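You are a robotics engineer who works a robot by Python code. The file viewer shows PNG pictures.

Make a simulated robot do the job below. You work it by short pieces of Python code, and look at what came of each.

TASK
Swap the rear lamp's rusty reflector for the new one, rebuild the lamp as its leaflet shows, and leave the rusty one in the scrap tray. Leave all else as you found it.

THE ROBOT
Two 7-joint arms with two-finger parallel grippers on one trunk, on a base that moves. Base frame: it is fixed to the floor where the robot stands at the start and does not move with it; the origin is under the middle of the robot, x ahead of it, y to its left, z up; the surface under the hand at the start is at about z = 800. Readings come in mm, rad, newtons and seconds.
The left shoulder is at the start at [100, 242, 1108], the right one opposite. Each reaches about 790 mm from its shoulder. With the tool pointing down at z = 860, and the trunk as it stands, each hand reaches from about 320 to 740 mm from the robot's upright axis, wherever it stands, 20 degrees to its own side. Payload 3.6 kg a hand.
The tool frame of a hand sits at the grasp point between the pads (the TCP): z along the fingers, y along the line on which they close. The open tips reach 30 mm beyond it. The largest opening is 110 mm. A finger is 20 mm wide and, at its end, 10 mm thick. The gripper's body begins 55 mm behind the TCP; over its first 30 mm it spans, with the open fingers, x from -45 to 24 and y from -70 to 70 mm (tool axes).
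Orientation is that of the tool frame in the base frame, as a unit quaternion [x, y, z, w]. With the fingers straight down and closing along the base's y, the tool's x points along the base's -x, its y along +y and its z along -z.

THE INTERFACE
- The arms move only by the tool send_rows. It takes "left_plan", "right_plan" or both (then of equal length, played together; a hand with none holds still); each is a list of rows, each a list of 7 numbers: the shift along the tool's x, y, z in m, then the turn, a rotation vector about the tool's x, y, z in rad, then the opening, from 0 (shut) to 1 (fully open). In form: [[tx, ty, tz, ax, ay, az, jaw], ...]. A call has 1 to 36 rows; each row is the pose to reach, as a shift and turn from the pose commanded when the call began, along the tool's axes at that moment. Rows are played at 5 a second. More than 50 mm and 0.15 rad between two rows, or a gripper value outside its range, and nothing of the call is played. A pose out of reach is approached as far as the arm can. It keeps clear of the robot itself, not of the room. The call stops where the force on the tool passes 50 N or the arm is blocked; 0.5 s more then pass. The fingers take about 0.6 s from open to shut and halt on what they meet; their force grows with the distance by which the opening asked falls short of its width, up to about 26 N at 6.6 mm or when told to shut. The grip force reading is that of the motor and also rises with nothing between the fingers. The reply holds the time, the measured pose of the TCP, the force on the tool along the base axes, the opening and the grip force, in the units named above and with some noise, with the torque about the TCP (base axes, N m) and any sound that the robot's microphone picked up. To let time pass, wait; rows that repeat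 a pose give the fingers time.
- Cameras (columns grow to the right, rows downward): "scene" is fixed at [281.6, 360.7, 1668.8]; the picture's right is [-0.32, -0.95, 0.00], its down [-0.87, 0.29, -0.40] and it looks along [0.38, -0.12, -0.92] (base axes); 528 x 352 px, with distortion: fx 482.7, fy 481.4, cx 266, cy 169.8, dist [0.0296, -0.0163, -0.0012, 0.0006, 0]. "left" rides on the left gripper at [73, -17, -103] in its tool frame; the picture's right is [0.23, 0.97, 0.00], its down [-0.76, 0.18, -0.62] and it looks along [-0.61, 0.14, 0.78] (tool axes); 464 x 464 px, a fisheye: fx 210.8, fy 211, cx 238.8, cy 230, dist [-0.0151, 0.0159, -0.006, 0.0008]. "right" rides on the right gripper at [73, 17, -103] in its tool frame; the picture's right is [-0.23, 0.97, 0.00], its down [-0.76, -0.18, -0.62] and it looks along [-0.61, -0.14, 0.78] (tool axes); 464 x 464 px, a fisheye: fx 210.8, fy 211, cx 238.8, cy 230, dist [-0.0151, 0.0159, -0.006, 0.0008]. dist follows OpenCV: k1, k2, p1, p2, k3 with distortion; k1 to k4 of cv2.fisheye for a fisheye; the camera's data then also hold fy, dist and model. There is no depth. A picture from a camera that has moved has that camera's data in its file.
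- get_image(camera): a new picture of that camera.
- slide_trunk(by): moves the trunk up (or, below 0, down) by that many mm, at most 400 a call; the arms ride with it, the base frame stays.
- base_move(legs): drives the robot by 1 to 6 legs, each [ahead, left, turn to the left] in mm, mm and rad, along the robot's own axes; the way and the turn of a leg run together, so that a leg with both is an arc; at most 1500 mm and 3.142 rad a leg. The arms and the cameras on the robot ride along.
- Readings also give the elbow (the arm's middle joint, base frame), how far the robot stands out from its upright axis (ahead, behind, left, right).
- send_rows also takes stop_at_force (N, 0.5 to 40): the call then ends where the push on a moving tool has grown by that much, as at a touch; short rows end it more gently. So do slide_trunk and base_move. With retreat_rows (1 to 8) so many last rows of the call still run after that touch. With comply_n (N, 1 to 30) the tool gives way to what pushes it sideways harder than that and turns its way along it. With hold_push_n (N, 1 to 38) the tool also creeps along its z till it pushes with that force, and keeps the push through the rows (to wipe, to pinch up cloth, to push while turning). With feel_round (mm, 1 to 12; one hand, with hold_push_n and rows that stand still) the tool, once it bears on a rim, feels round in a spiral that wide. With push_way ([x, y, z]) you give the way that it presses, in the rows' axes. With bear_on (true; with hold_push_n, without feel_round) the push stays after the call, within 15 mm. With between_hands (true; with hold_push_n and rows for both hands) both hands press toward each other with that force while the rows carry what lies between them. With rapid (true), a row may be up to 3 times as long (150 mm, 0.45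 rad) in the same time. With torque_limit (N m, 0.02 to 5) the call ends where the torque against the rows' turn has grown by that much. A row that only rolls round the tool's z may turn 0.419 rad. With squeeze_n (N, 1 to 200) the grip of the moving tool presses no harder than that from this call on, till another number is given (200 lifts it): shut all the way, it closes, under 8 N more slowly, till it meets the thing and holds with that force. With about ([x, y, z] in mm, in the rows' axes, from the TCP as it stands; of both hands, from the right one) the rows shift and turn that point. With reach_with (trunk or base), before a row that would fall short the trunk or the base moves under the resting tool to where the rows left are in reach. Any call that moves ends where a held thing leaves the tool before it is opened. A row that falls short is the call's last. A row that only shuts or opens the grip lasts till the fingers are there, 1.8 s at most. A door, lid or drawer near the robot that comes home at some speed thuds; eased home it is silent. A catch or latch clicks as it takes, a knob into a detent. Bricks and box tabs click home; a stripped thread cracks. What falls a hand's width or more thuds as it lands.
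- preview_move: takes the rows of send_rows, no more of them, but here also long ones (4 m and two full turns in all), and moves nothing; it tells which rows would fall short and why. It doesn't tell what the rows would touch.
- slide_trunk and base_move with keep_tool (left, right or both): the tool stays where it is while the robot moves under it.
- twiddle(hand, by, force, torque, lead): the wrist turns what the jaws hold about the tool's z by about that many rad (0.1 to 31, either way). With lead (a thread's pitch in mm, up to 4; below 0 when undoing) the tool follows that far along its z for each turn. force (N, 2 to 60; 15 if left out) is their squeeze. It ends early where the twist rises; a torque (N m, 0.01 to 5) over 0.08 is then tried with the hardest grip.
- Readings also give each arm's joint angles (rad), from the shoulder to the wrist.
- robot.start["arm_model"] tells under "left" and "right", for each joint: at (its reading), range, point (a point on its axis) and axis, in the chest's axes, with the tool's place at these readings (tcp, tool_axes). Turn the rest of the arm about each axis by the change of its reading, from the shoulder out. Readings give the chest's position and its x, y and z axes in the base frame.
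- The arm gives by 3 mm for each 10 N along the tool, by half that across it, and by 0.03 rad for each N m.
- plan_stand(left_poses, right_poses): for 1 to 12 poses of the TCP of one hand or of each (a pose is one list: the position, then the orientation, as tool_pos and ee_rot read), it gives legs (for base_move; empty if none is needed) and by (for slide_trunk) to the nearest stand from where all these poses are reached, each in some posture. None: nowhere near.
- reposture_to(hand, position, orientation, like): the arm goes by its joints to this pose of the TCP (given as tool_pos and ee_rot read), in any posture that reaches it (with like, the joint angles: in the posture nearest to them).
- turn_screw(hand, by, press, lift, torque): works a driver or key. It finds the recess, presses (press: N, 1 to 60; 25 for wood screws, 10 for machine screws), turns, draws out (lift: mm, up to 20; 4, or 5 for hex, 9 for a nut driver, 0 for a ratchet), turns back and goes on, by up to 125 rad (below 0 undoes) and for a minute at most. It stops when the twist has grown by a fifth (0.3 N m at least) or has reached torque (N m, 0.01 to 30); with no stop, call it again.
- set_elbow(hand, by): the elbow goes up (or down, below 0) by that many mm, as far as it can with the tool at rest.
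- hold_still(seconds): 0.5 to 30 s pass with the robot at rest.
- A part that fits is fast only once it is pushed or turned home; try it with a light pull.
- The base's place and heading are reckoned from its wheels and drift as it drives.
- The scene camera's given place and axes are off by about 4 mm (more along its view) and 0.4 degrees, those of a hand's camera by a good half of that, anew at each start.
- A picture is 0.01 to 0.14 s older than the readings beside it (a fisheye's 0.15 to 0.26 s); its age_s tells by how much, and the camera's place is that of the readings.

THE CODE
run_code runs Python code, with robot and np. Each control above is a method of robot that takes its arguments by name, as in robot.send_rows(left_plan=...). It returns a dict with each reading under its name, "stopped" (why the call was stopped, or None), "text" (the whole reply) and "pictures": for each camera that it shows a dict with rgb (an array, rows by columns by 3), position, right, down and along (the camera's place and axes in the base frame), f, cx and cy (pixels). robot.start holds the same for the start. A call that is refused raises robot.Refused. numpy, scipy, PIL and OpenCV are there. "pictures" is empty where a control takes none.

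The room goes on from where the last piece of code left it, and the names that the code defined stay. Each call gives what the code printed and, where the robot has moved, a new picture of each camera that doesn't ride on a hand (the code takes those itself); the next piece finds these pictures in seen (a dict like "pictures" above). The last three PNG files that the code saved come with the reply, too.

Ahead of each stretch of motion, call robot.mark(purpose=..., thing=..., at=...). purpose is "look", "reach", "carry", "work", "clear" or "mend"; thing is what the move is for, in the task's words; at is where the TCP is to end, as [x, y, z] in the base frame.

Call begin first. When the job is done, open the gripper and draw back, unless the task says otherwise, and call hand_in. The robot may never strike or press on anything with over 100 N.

Request:
begin()

```text
The code runs in /workdir/runs/start0.
time_s: 0.0
left_tool_pos: [474.2, 335.5, 993.0]
left_ee_rot: [0.0, 1.0, 0.0, 0.0]
left_contact_force: [0.1, 0.0, 0.6]
left_ft_torque: [0.03, 0.02, 0.0]
left_gripper_width: 110.0
left_gripper_force: 0.0
left_joint angles: [1.726, 1.129, -1.232, 1.918, 2.498, -2.328, 1.653]
left_elbow: [259.4, 514.0, 1104.4]
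right_tool_pos: [453.4, -10.8, 980.8]
right_ee_rot: [0.001, 1.0, 0.0, 0.0]
right_contact_force: [0.4, 0.0, 0.1]
right_ft_torque: [-0.01, -0.02, 0.0]
right_gripper_width: 110.0
right_gripper_force: 0.0
right_joint angles: [2.018, 0.265, -1.62, 1.766, -1.953, 1.868, -2.244]
right_elbow: [403.0, -295.4, 1174.5]
trunk travel left (down, up): [-225.0, 538.0]
robot x, y, heading: [-0.7, -0.9, -0.001]
stands out: [527.0, 276.0, 584.0, 348.0]
chest position: [80.6, -0.5, 1111.3]
chest axes: [[0.9747, 0.0, -0.2234], [0.0, 1.0, -0.0002], [0.2234, 0.0002, 0.9747]]
at 0 s; pictures: scene
```

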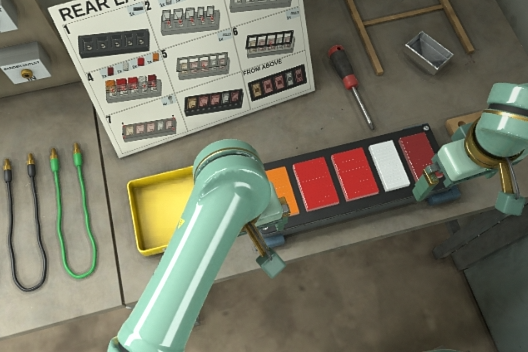

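```python
from PIL import Image
import cv2, os
print(robot.start.keys())
print(robot.start['arm_model'])
P={}
for c in ['scene','left','right']:
    r=robot.get_image(camera=c)
    print(r['text'])
    p=r['pictures'][c]; P[c]=p
    print({k:v for k,v in p.items() if k!='rgb'})
    im=Image.fromarray(p['rgb'])
    im.resize((im.width*3,im.height*3),Image.LANCZOS).save(f's0_{c}.png')
```

```text
dict_keys(['stopped', 'text', 'time_s', 'left_tool_pos', 'left_ee_rot', 'left_contact_force', 'left_ft_torque', 'left_gripper_width', 'left_gripper_force', 'left_joint angles', 'left_elbow', 'right_tool_pos', 'right_ee_rot', 'right_contact_force', 'right_ft_torque', 'right_gripper_width', 'right_gripper_force', 'right_joint angles', 'right_elbow', 'trunk travel left (down, up)', 'robot x, y, heading', 'stands out', 'chest position', 'chest axes', 'pictures', 'arm_model'])
{'left': {'at': [1.72526, 1.12993, -1.2329, 1.91847, 2.49669, -2.32757, 1.65283], 'range': [[-1.15192, 2.96706], [-0.40143, 2.56563], [-2.56563, 2.56563], [0.03491, 2.51327], [-2.86234, 2.86234], [-2.86234, 2.86234], [-3.00197, 3.00197]], 'point': [[19.3, 173.5, 0.2], [19.2, 241.5, 0.2], [58.7, 326.2, 6.4], [173.9, 512.0, 34.2], [248.7, 469.4, 78.3], [366.3, 334.9, 158.5], [378.6, 334.9, 104.8]], 'axis': [[0.0, -1.0, -0.0002], [-0.1545, -0.0002, 0.988], [-0.4216, -0.9043, -0.0661], [0.442, -0.1413, -0.8858], [-0.6007, 0.6868, -0.4093], [-0.9531, 0.0702, 0.2945], [-0.2236, 0.0, 0.9747]], 'slides': [False, False, False, False, False, False, False], 'tcp': [408.8, 334.9, -26.7], 'tool_axes': [[-0.9747, -0.0008, -0.2236], [-0.0008, 1.0, -0.0002], [0.2236, 0.0, -0.9747]]}, 'right': {'at': [2.01708, 0.26581, -1.61984, 1.7654, -1.95337, 1.86698, -2.24467], 'range': [[-1.15192, 2.96706], [-0.40143, 2.56563], [-2.56563,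 2.56563], [0.03491, 2.51327], [-2.86234, 2.86234], [-2.86234, 2.86234], [-3.00197, 3.00197]], 'point': [[19.3, -173.9, 0.1], [19.3, -241.9, 0.1], [100.7, -266.5, 39.1], [298.2, -295.8, 132.2], [332.4, -206.0, 143.4], [349.0, -10.9, 140.9], [361.3, -10.9, 87.3]], 'axis': [[0.0, -1.0, -0.0002], [0.4322, 0.0002, -0.9018], [0.8701, -0.2628, 0.417], [-0.4201, 0.0472, 0.9063], [0.0847, 0.9963, -0.0126], [-0.5477, 0.5405, -0.6387], [0.2236, 0.0001, -0.9747]], 'slides': [False, False, False, False, False, False, False], 'tcp': [391.5, -10.9, -44.3], 'tool_axes': [[-0.9747, 0.0, -0.2236], [0.0, 1.0, 0.0001], [0.2236, 0.0001, -0.9747]]}}
taken
{'position': array([ 281.6,  360.7, 1668.8]), 'right': array([-0.3155, -0.9489,  0.    ]), 'down': array([-0.8712,  0.2896, -0.3964]), 'along': array([ 0.3761, -0.125 , -0.9181]), 'f': 482.7, 'cx': 266.0, 'cy': 169.8, 'fy': 481.4, 'dist': array([ 0.0296, -0.0163, -0.0012,  0.0006,  0.    ]), 'model': 'radial', 'age_s': 0.017}
taken
{'position': array([ 400.7,  317.9, 1096.3]), 'right': array([-2.277e-01,  9.738e-01, -8.000e-04]), 'down': array([0.762 , 0.1787, 0.6224]), 'along': array([ 0.6063,  0.1412, -0.7826]), 'f': 210.8, 'cx': 238.8, 'cy': 230.0, 'fy': 211.0, 'dist': array([-0.0151,  0.0159, -0.006 ,  0.0008]), 'model': 'fisheye', 'age_s': 0.216}
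taken
{'position': array([ 379.9,    6.4, 1084.6]), 'right': array([ 2.265e-01,  9.740e-01, -9.000e-04]), 'down': array([ 0.7617, -0.1766,  0.6234]), 'along': array([ 0.6071, -0.1419, -0.7819]), 'f': 210.8, 'cx': 238.8, 'cy': 230.0, 'fy': 211.0, 'dist': array([-0.0151,  0.0159, -0.006 ,  0.0008]), 'model': 'fisheye', 'age_s': 0.231}
at 0 s; pictures: s0_scene.png, s0_left.png, s0_right.png
```

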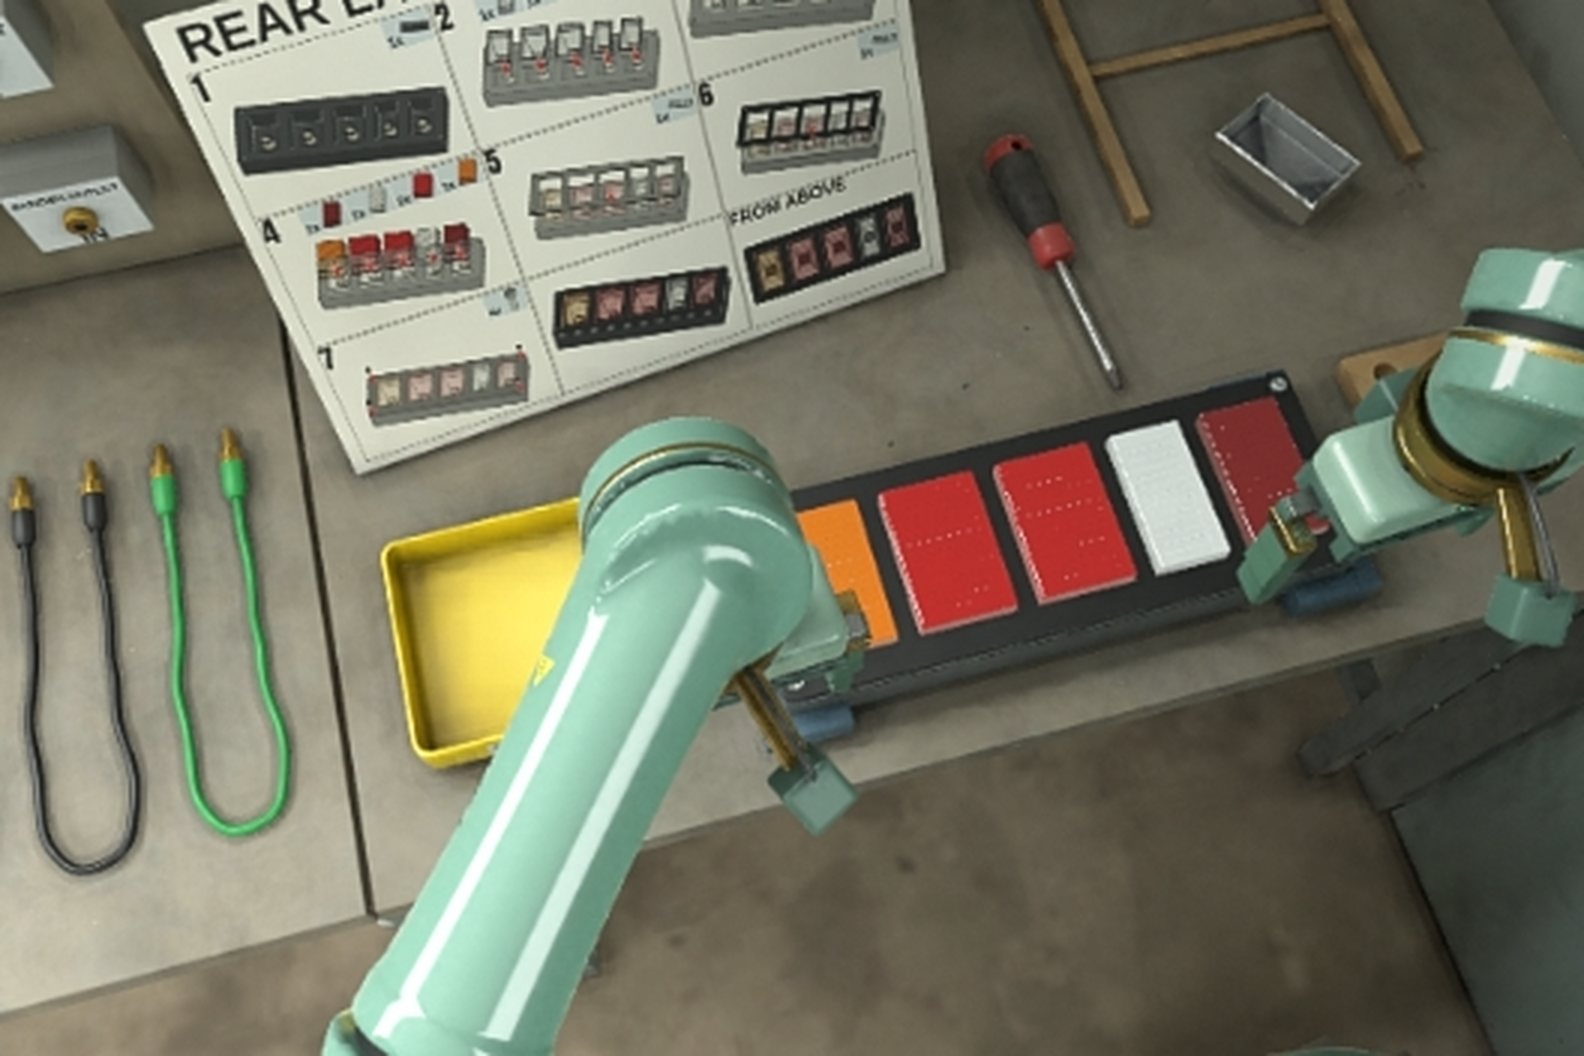

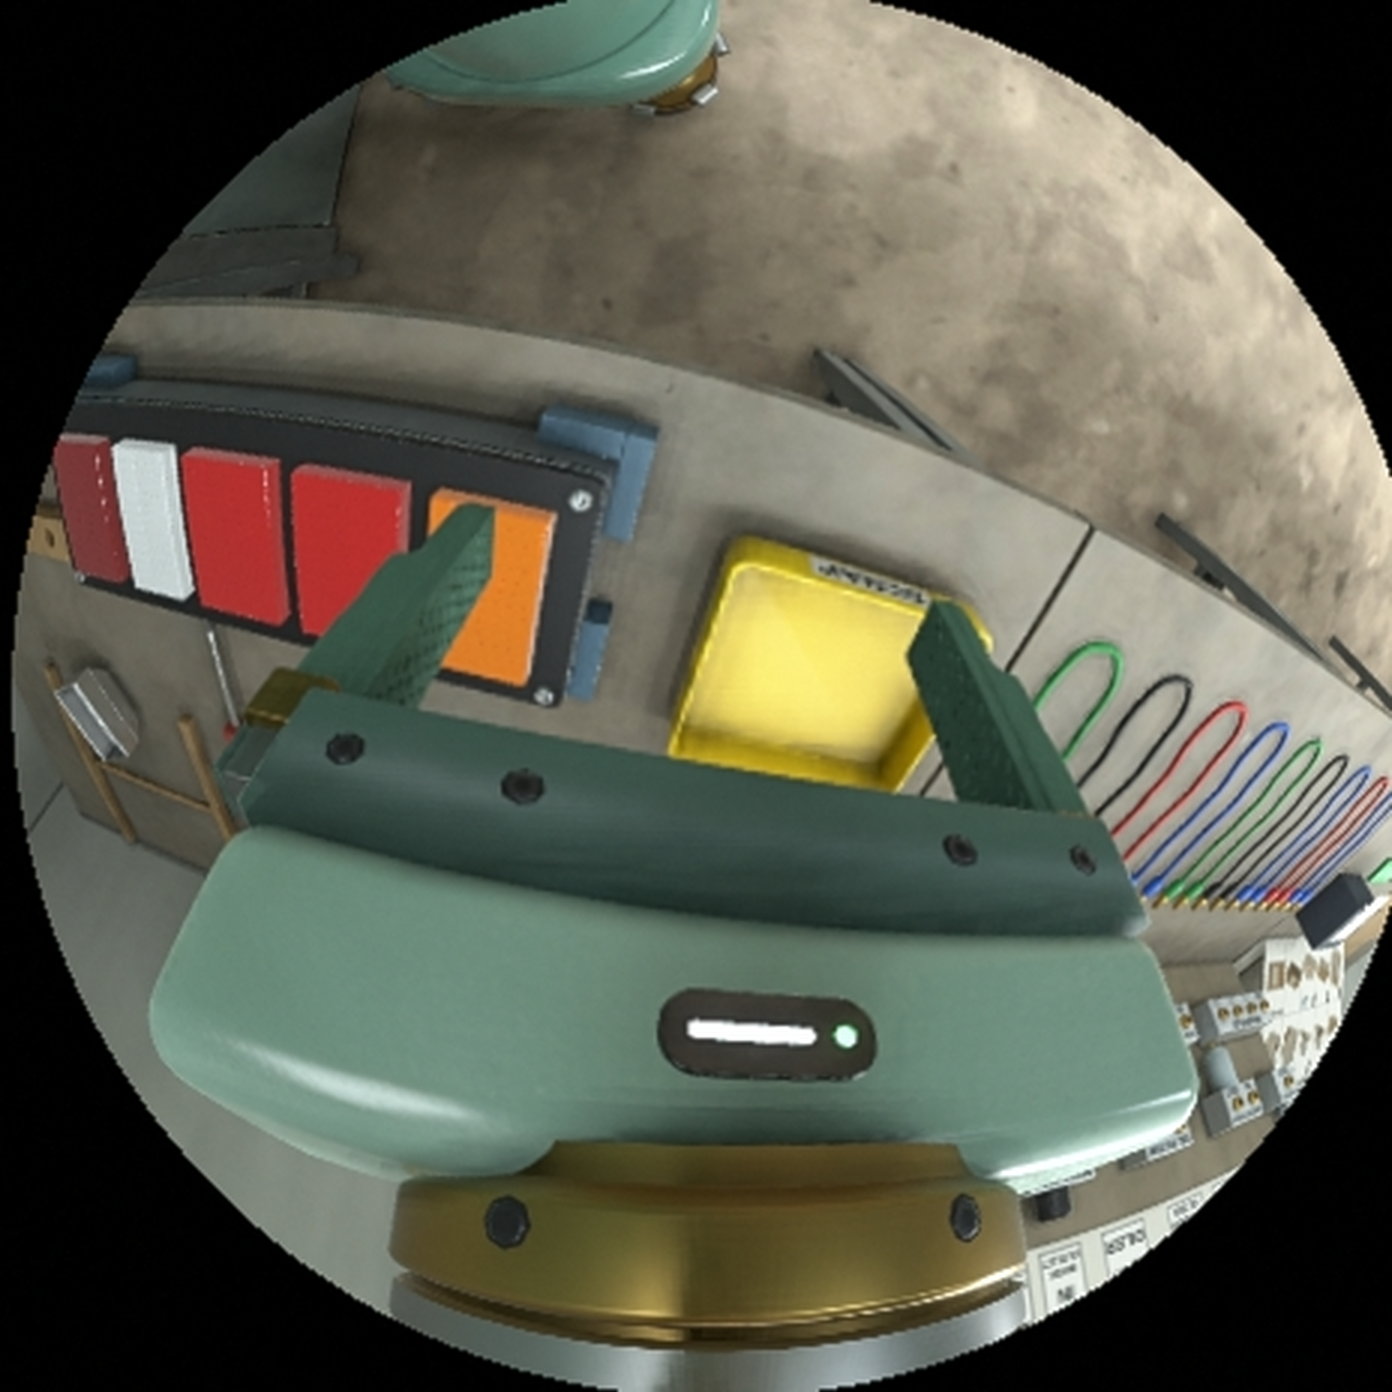

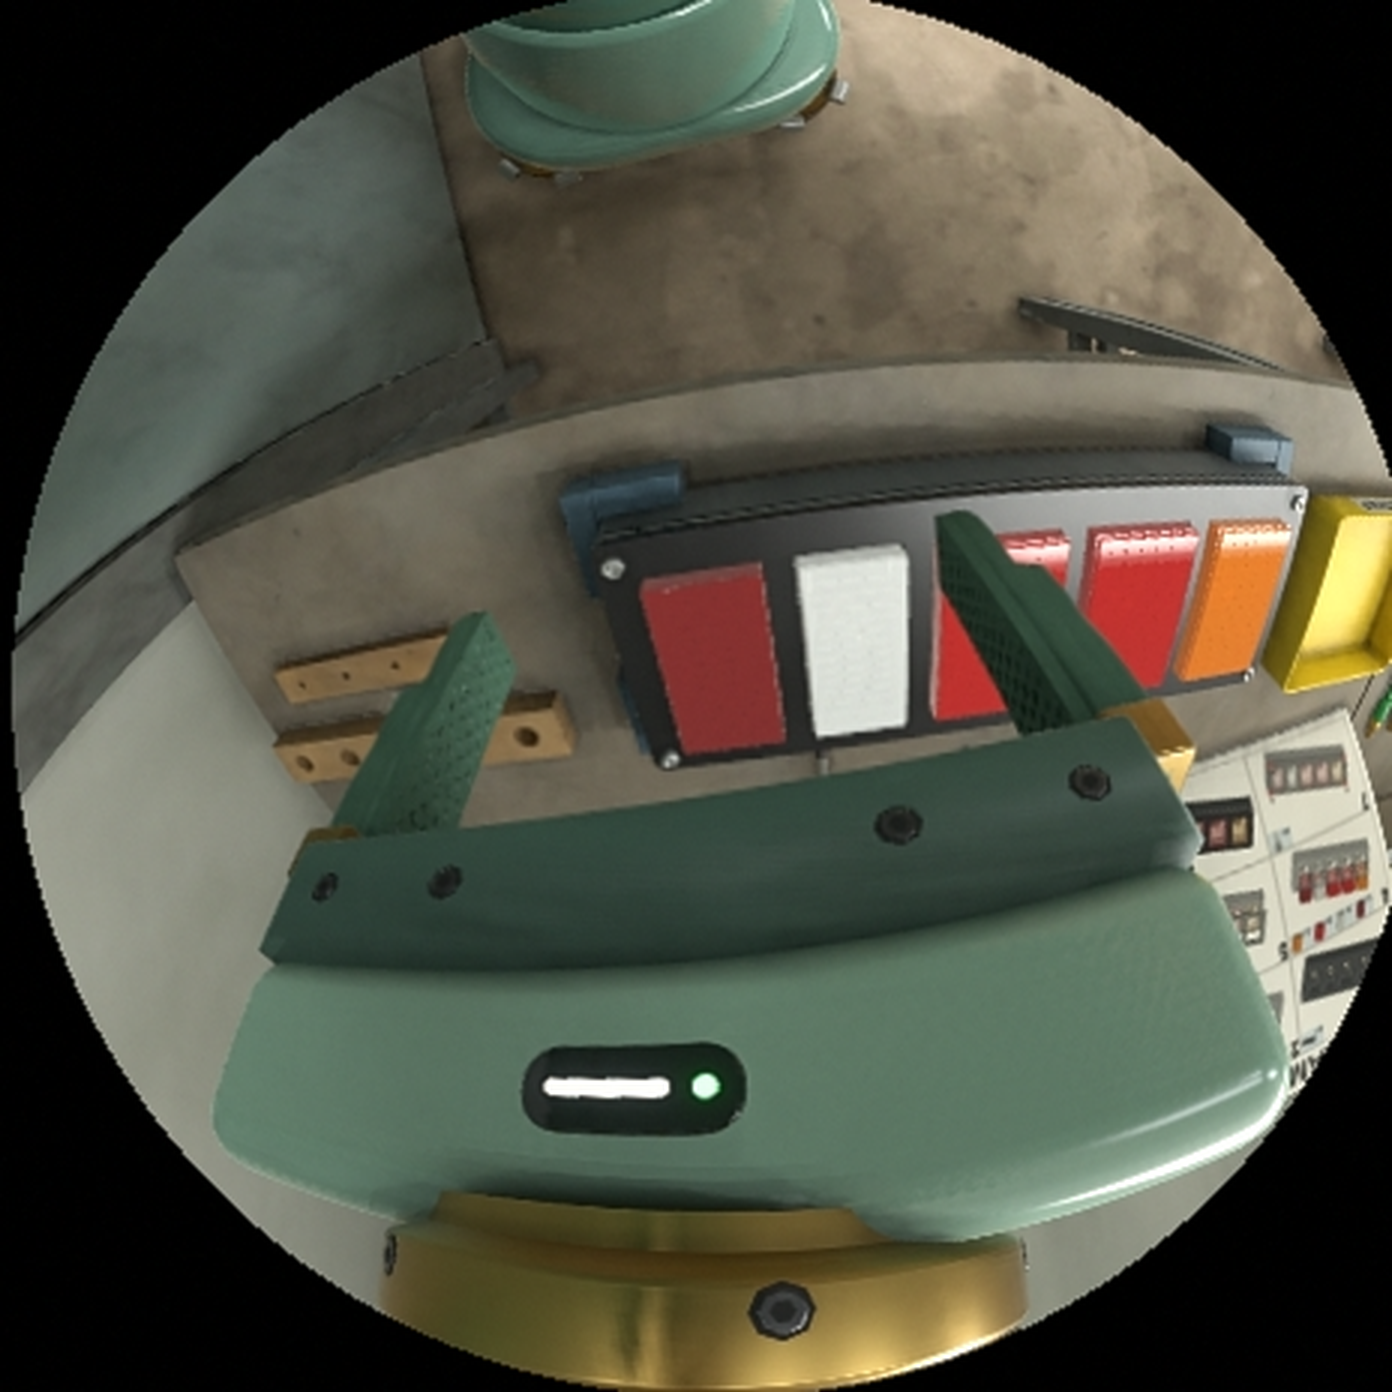

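```python
from scipy.spatial.transform import Rotation as Rot
def camR(p):
    R=np.array([p['right'],p['down'],p['along']],float)
    u,s,vt=np.linalg.svd(R); return u@vt
def proj(p,X):
    X=np.asarray(X,float); sh=X.shape[:-1]
    Y=(X.reshape(-1,3)-p['position'])@camR(p).T
    d=p['dist']
    if p['model']=='fisheye':
        r=np.hypot(Y[:,0],Y[:,1])+1e-12; th=np.arctan2(r,Y[:,2])
        td=th*(1+d[0]*th**2+d[1]*th**4+d[2]*th**6+d[3]*th**8)
        x=td*Y[:,0]/r; y=td*Y[:,1]/r
    else:
        a=Y[:,0]/Y[:,2]; b=Y[:,1]/Y[:,2]; r2=a*a+b*b
        k=1+d[0]*r2+d[1]*r2**2+d[4]*r2**3
        x=a*k+2*d[2]*a*b+d[3]*(r2+2*a*a); y=b*k+d[2]*(r2+2*b*b)+2*d[3]*a*b
    return np.stack([p['f']*x+p['cx'],p['fy']*y+p['cy']],-1).reshape(sh+(2,))
def ray(p,uv):
    x=(uv[0]-p['cx'])/p['f']; y=(uv[1]-p['cy'])/p['fy']; d=p['dist']
    if p['model']=='fisheye':
        td=np.hypot(x,y)+1e-12; th=td
        for i in range(30): th=td/(1+d[0]*th**2+d[1]*th**4+d[2]*th**6+d[3]*th**8)
        v=np.array([np.sin(th)*x/td,np.sin(th)*y/td,np.cos(th)])
    else:
        a,b=x,y
        for i in range(30):
            r2=a*a+b*b;k=1+d[0]*r2+d[1]*r2**2+d[4]*r2**3
            a,b=(x-2*d[2]*a*b-d[3]*(r2+2*a*a))/k,(y-d[2]*(r2+2*b*b)-2*d[3]*a*b)/k
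        v=np.array([a,b,1.]);v/=np.linalg.norm(v)
    return camR(p).T@v
def onz(p,uv,z):
    v=ray(p,uv); return p['position']+v*(z-p['position'][2])/v[2]
def tri(obs):
    A=np.zeros((3,3));b=np.zeros(3)
    for p,uv in obs:
        v=ray(p,uv);M=np.eye(3)-np.outer(v,v);A+=M;b+=M@p['position']
    X=np.linalg.solve(A,b)
    return X.round(1),[ (proj(p,X)-np.array(uv)).round(1).tolist() for p,uv in obs]
def grab(c,n=4):
    ps=[robot.get_image(camera=c)['pictures'][c] for i in range(n)]
    p=dict(ps[-1]); p['rgb']=np.mean([q['rgb'].astype(float) for q in ps],0).round().astype(np.uint8)
    p['position']=np.mean([q['position'] for q in ps],0)
    for k in ['right','down','along']: p[k]=np.mean([q[k] for q in ps],0)
    return p
def gam(a,g): return a if g==1 else (255*(a/255.)**g).astype(np.uint8)
def crop(p,x0,y0,x1,y1,s,name,g=1,grid=10):
    a=p['rgb']
    xs=x0+np.arange((x1-x0)*s)/s; ys=y0+np.arange((y1-y0)*s)/s
    U,V=np.meshgrid(xs,ys)
    o=gam(cv2.remap(a,U.astype(np.float32),V.astype(np.float32),cv2.INTER_LANCZOS4),g).copy()
    if grid:
        for x in range(-(-x0//grid)*grid,x1,grid):
            cv2.line(o,((x-x0)*s,0),((x-x0)*s,8),(0,255,255),1); cv2.putText(o,str(x),((x-x0)*s-10,20),0,0.35,(0,255,255),1)
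        for y in range(-(-y0//grid)*grid,y1,grid):
            cv2.line(o,(0,(y-y0)*s),(8,(y-y0)*s),(0,255,255),1); cv2.putText(o,str(y),(10,(y-y0)*s+4),0,0.35,(0,255,255),1)
    if name: Image.fromarray(o).save(name)
    return o
def top(p,z,x0,x1,y0,y1,s,name=None,g=1,grid=50,marks=()):
    # top view: up = +x, right = -y
    xs=x1-np.arange(int((x1-x0)*s))/s; ys=y1-np.arange(int((y1-y0)*s))/s
    Y,X=np.meshgrid(ys,xs); uv=proj(p,np.stack([X,Y,np.full_like(X,z)],-1)).astype(np.float32)
    o=gam(cv2.remap(p['rgb'],uv[...,0],uv[...,1],cv2.INTER_CUBIC),g).copy()
    if grid:
        for x in range(int(-(-x0//grid)*grid),int(x1)+1,grid):
            r=int(round((x1-x)*s)); cv2.putText(o,str(x),(2,r-2),0,0.4,(0,255,255),1)
            for y in range(int(-(-y0//grid)*grid),int(y1)+1,grid):
                c=int(round((y1-y)*s)); cv2.drawMarker(o,(c,r),(0,255,255),cv2.MARKER_CROSS,5,1)
        for y in range(int(-(-y0//grid)*grid),int(y1)+1,grid):
            c=int(round((y1-y)*s)); cv2.putText(o,str(y),(c+2,12),0,0.4,(0,255,255),1)
    for m in marks: cv2.drawMarker(o,(int(round((y1-m[1])*s)),int(round((x1-m[0])*s))),(255,0,255),cv2.MARKER_TILTED_CROSS,9,1)
    if name: Image.fromarray(o).save(name)
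    return o
P0={c:grab(c,10) for c in ['scene','left','right']}
crop(P0['scene'],45,0,200,160,9,'a.png');crop(P0['scene'],150,0,320,140,9,'b.png')
top(P0['scene'],800,300,1000,-400,650,1.4,'c.png')
print(robot.get_image(camera='scene').get('time_s'))
```

```text
None
at 0 s; pictures: a.png, b.png, c.png
```

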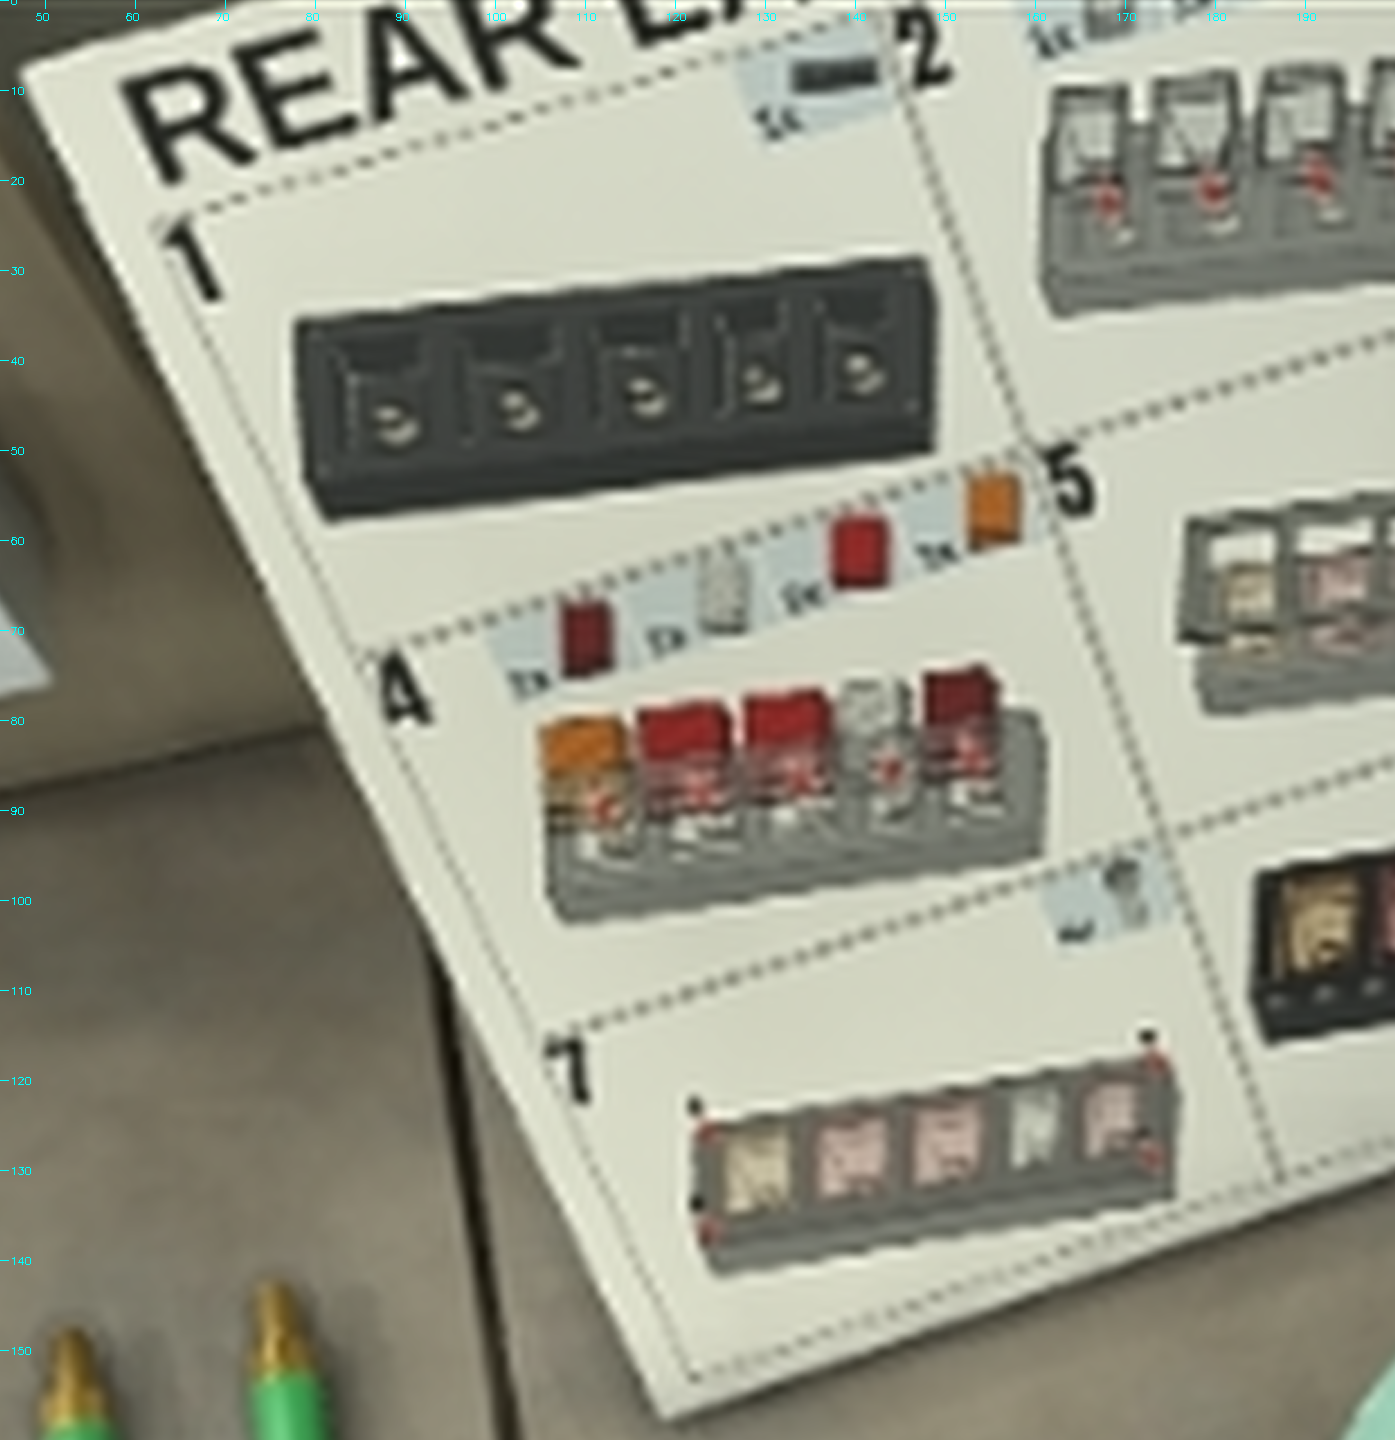

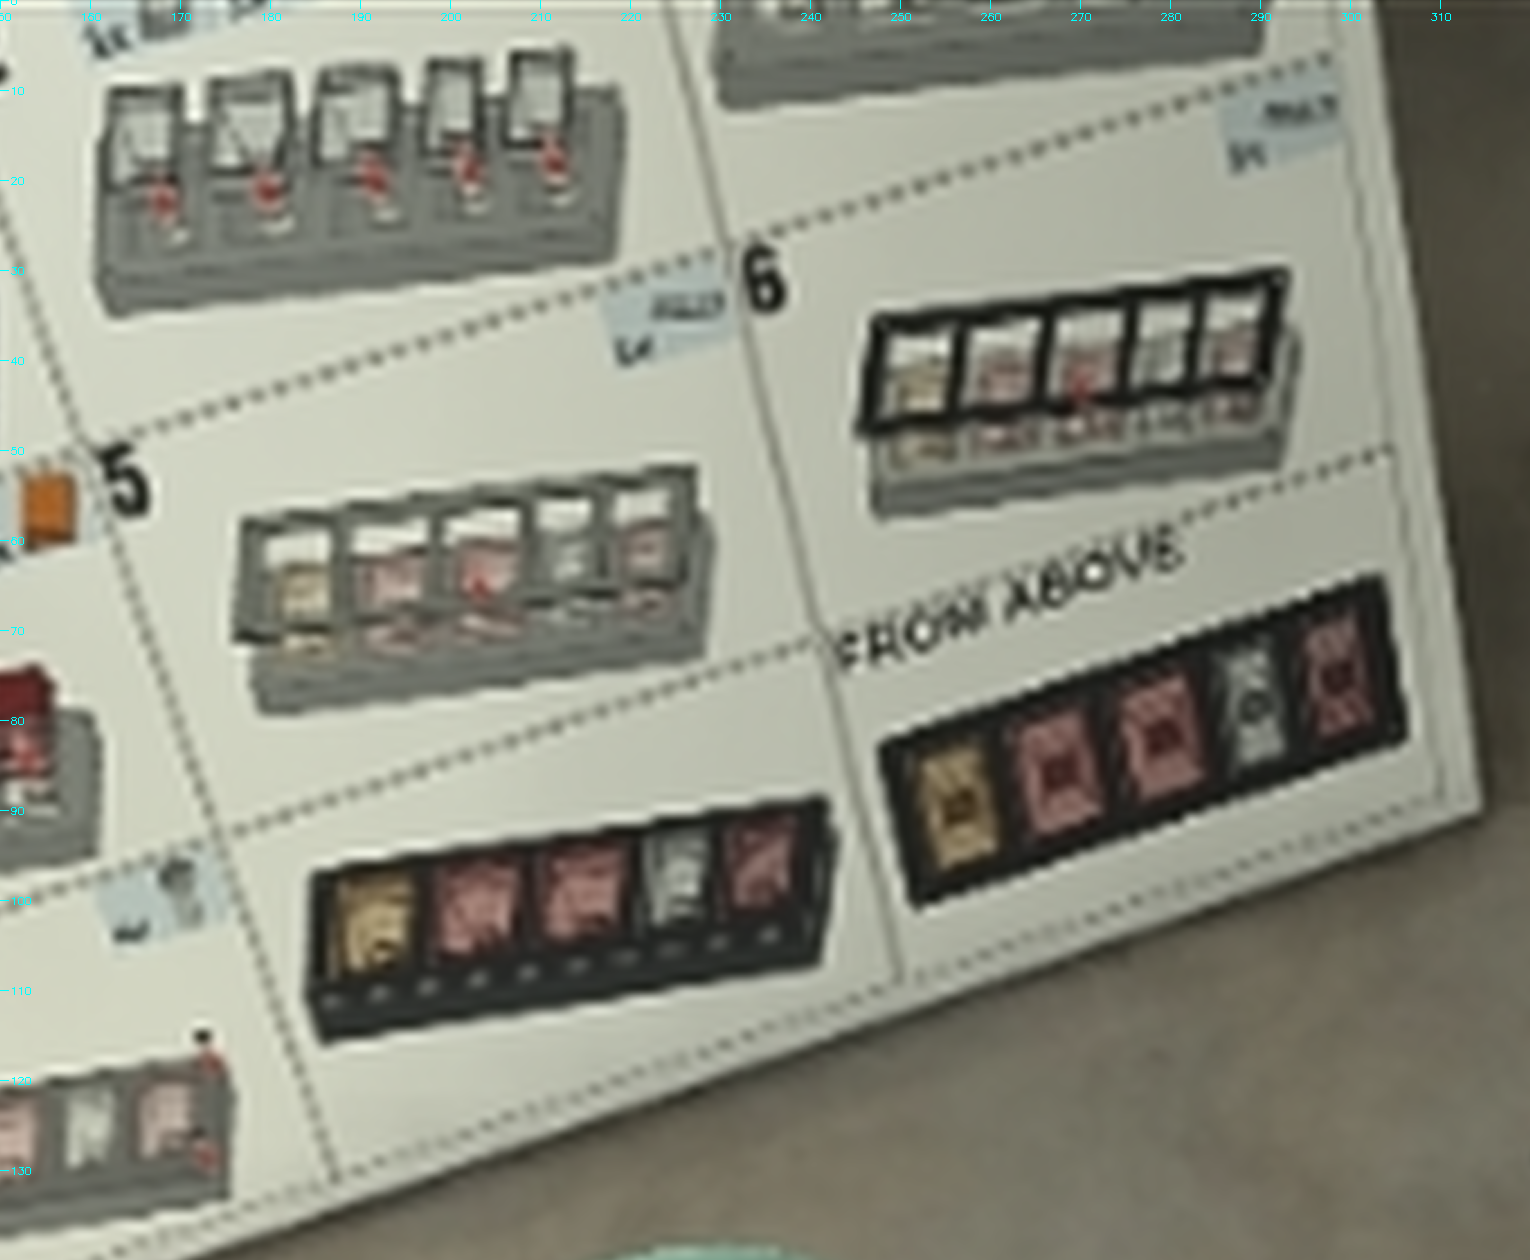

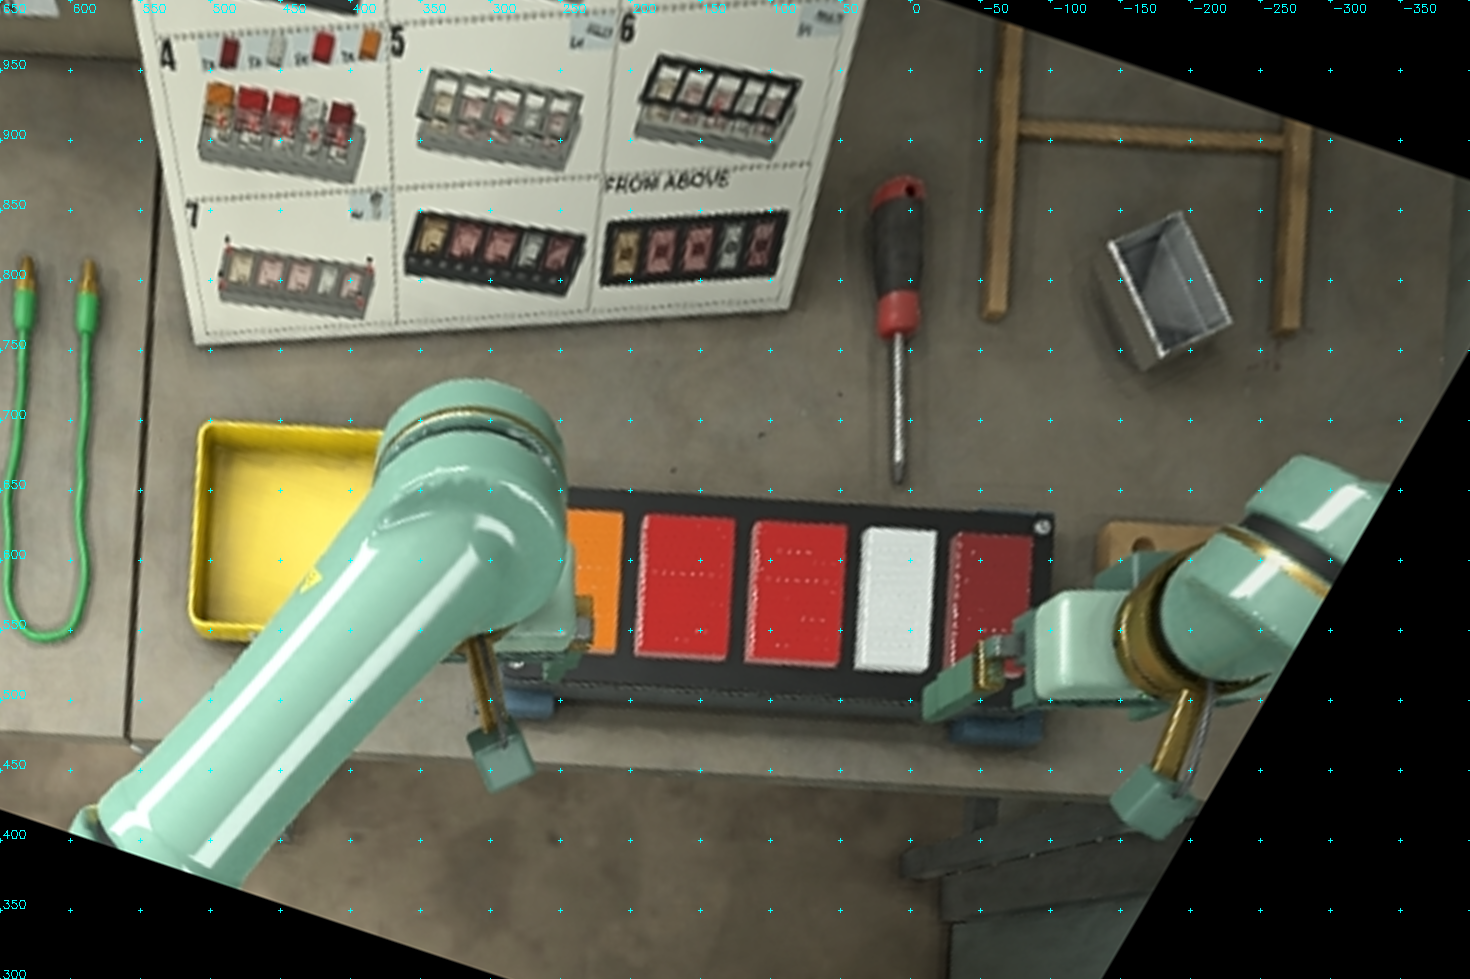

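```python
crop(P0['right'],80,130,320,290,6,'a.png',g=0.8);crop(P0['left'],10,110,250,290,6,'b.png',g=0.8)
crop(P0['right'],290,120,464,380,6,'c.png',g=0.8)
```

```text
at 0 s; pictures: a.png, b.png, c.png
```

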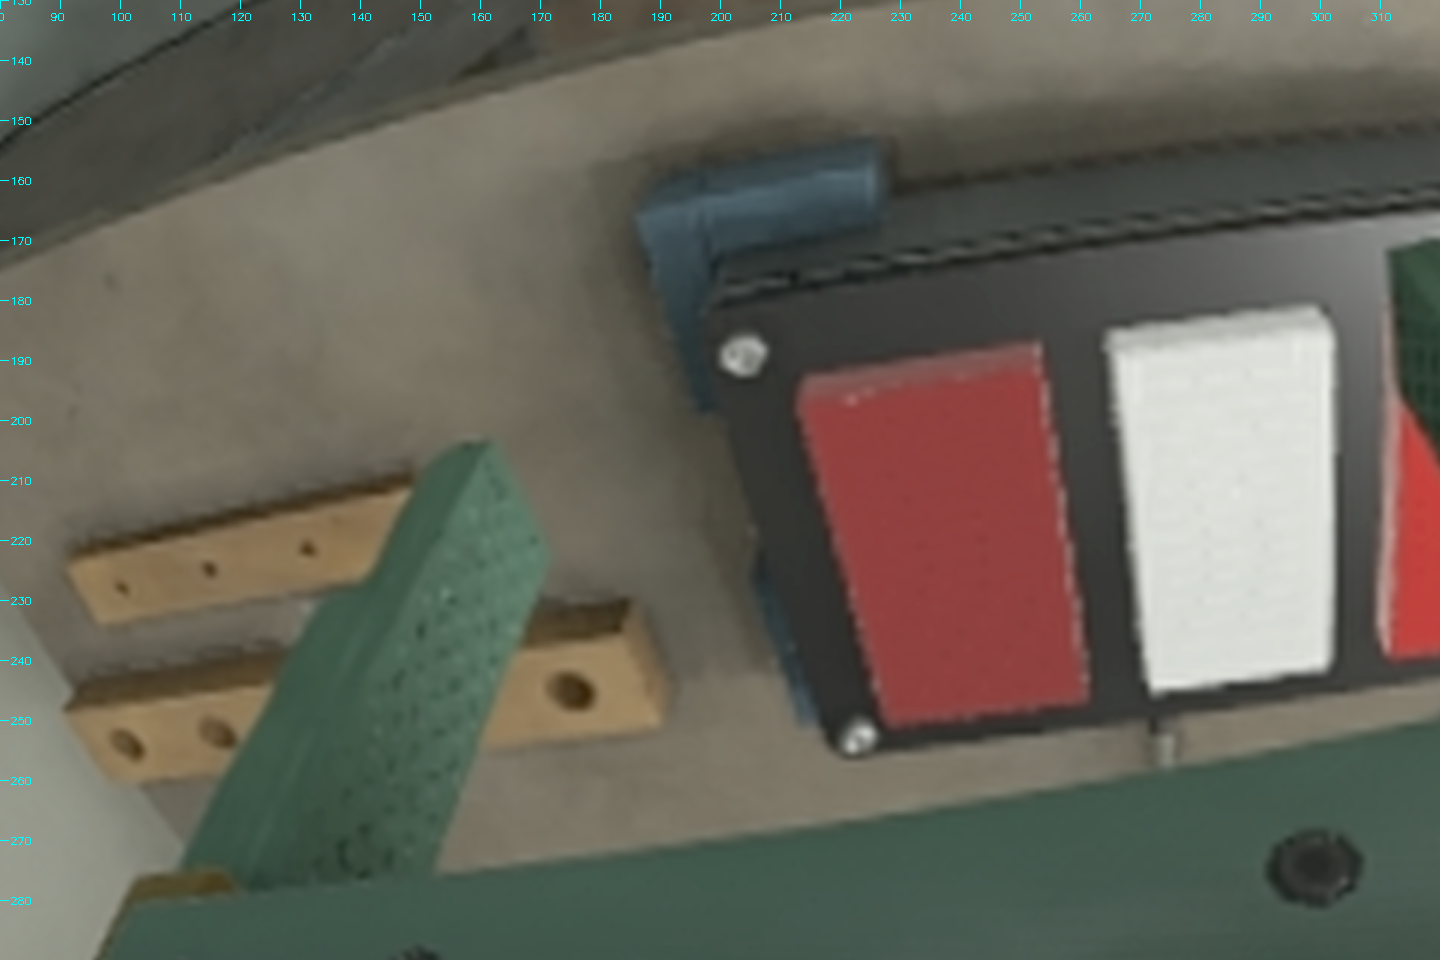

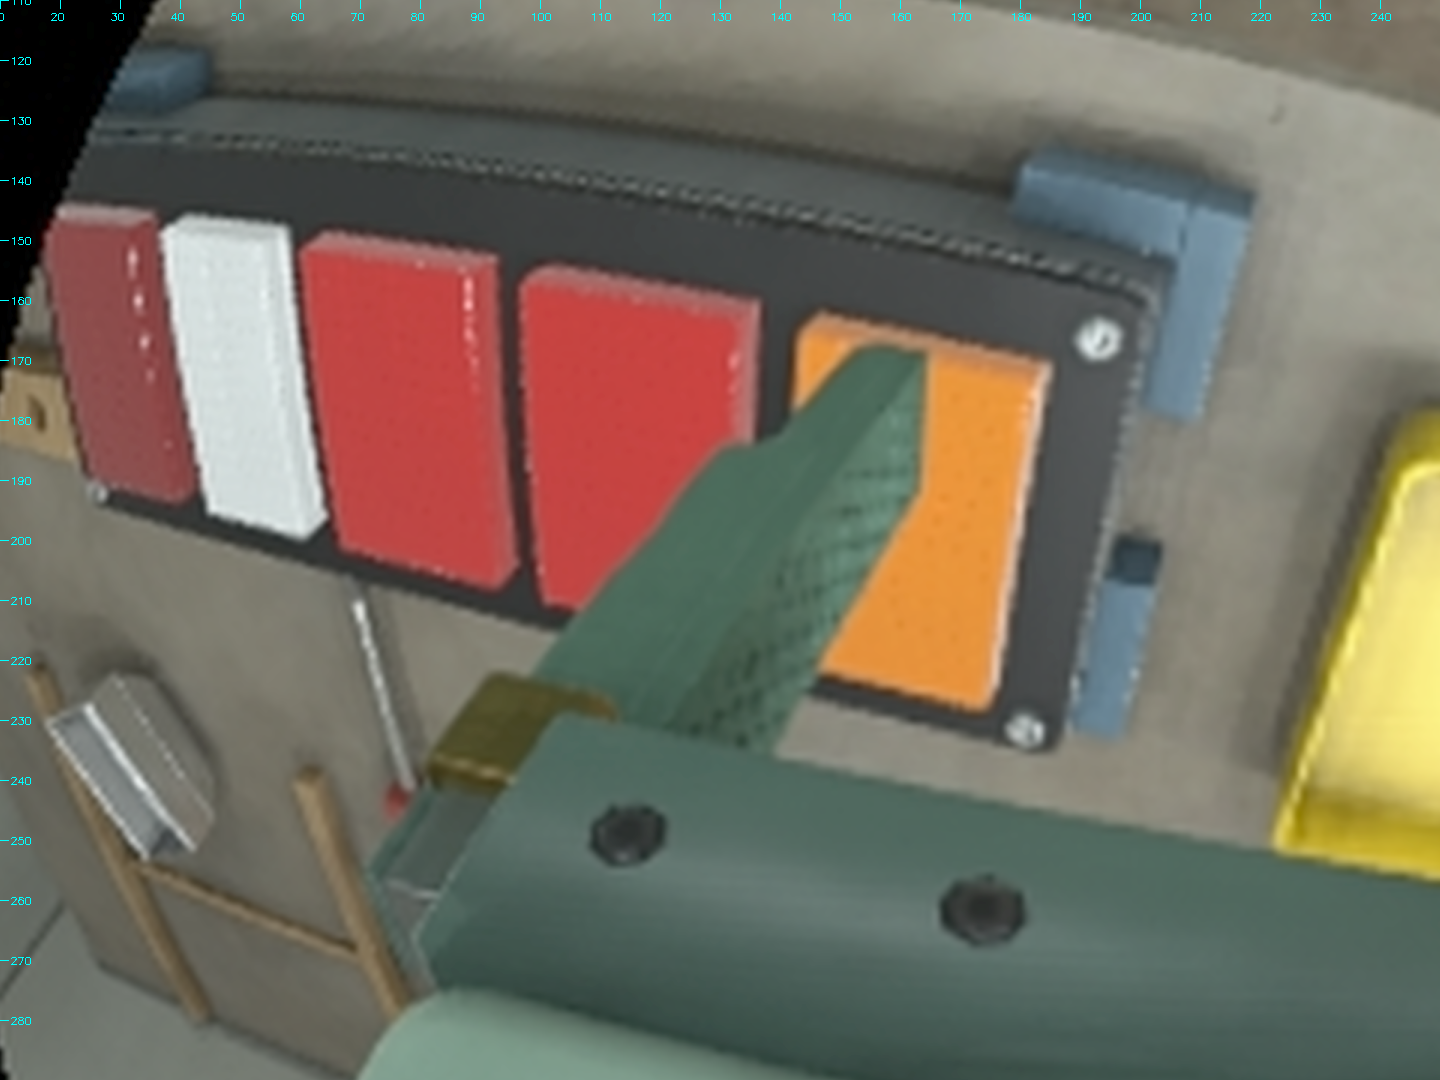

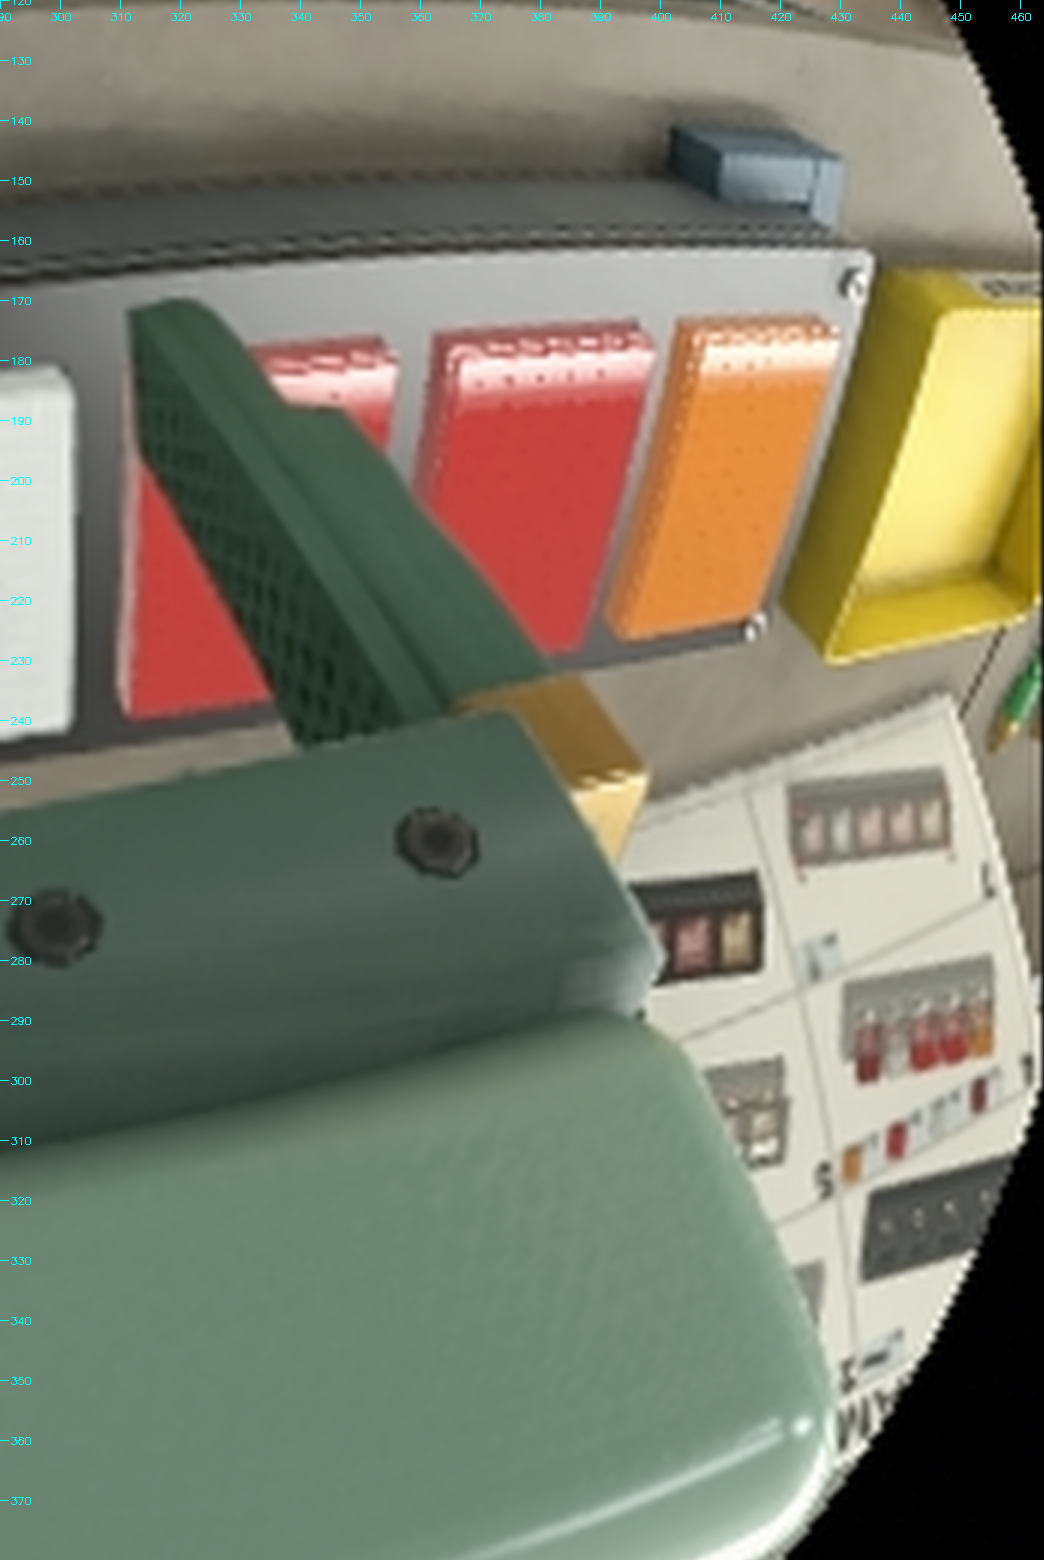

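```python
crop(P0['scene'],310,0,490,150,8,'a.png',g=0.8);crop(P0['scene'],240,110,480,260,6,'b.png',g=0.7)
crop(P0['left'],0,190,100,300,12,'c.png',g=0.8)
```

```text
at 0 s; pictures: a.png, b.png, c.png
```

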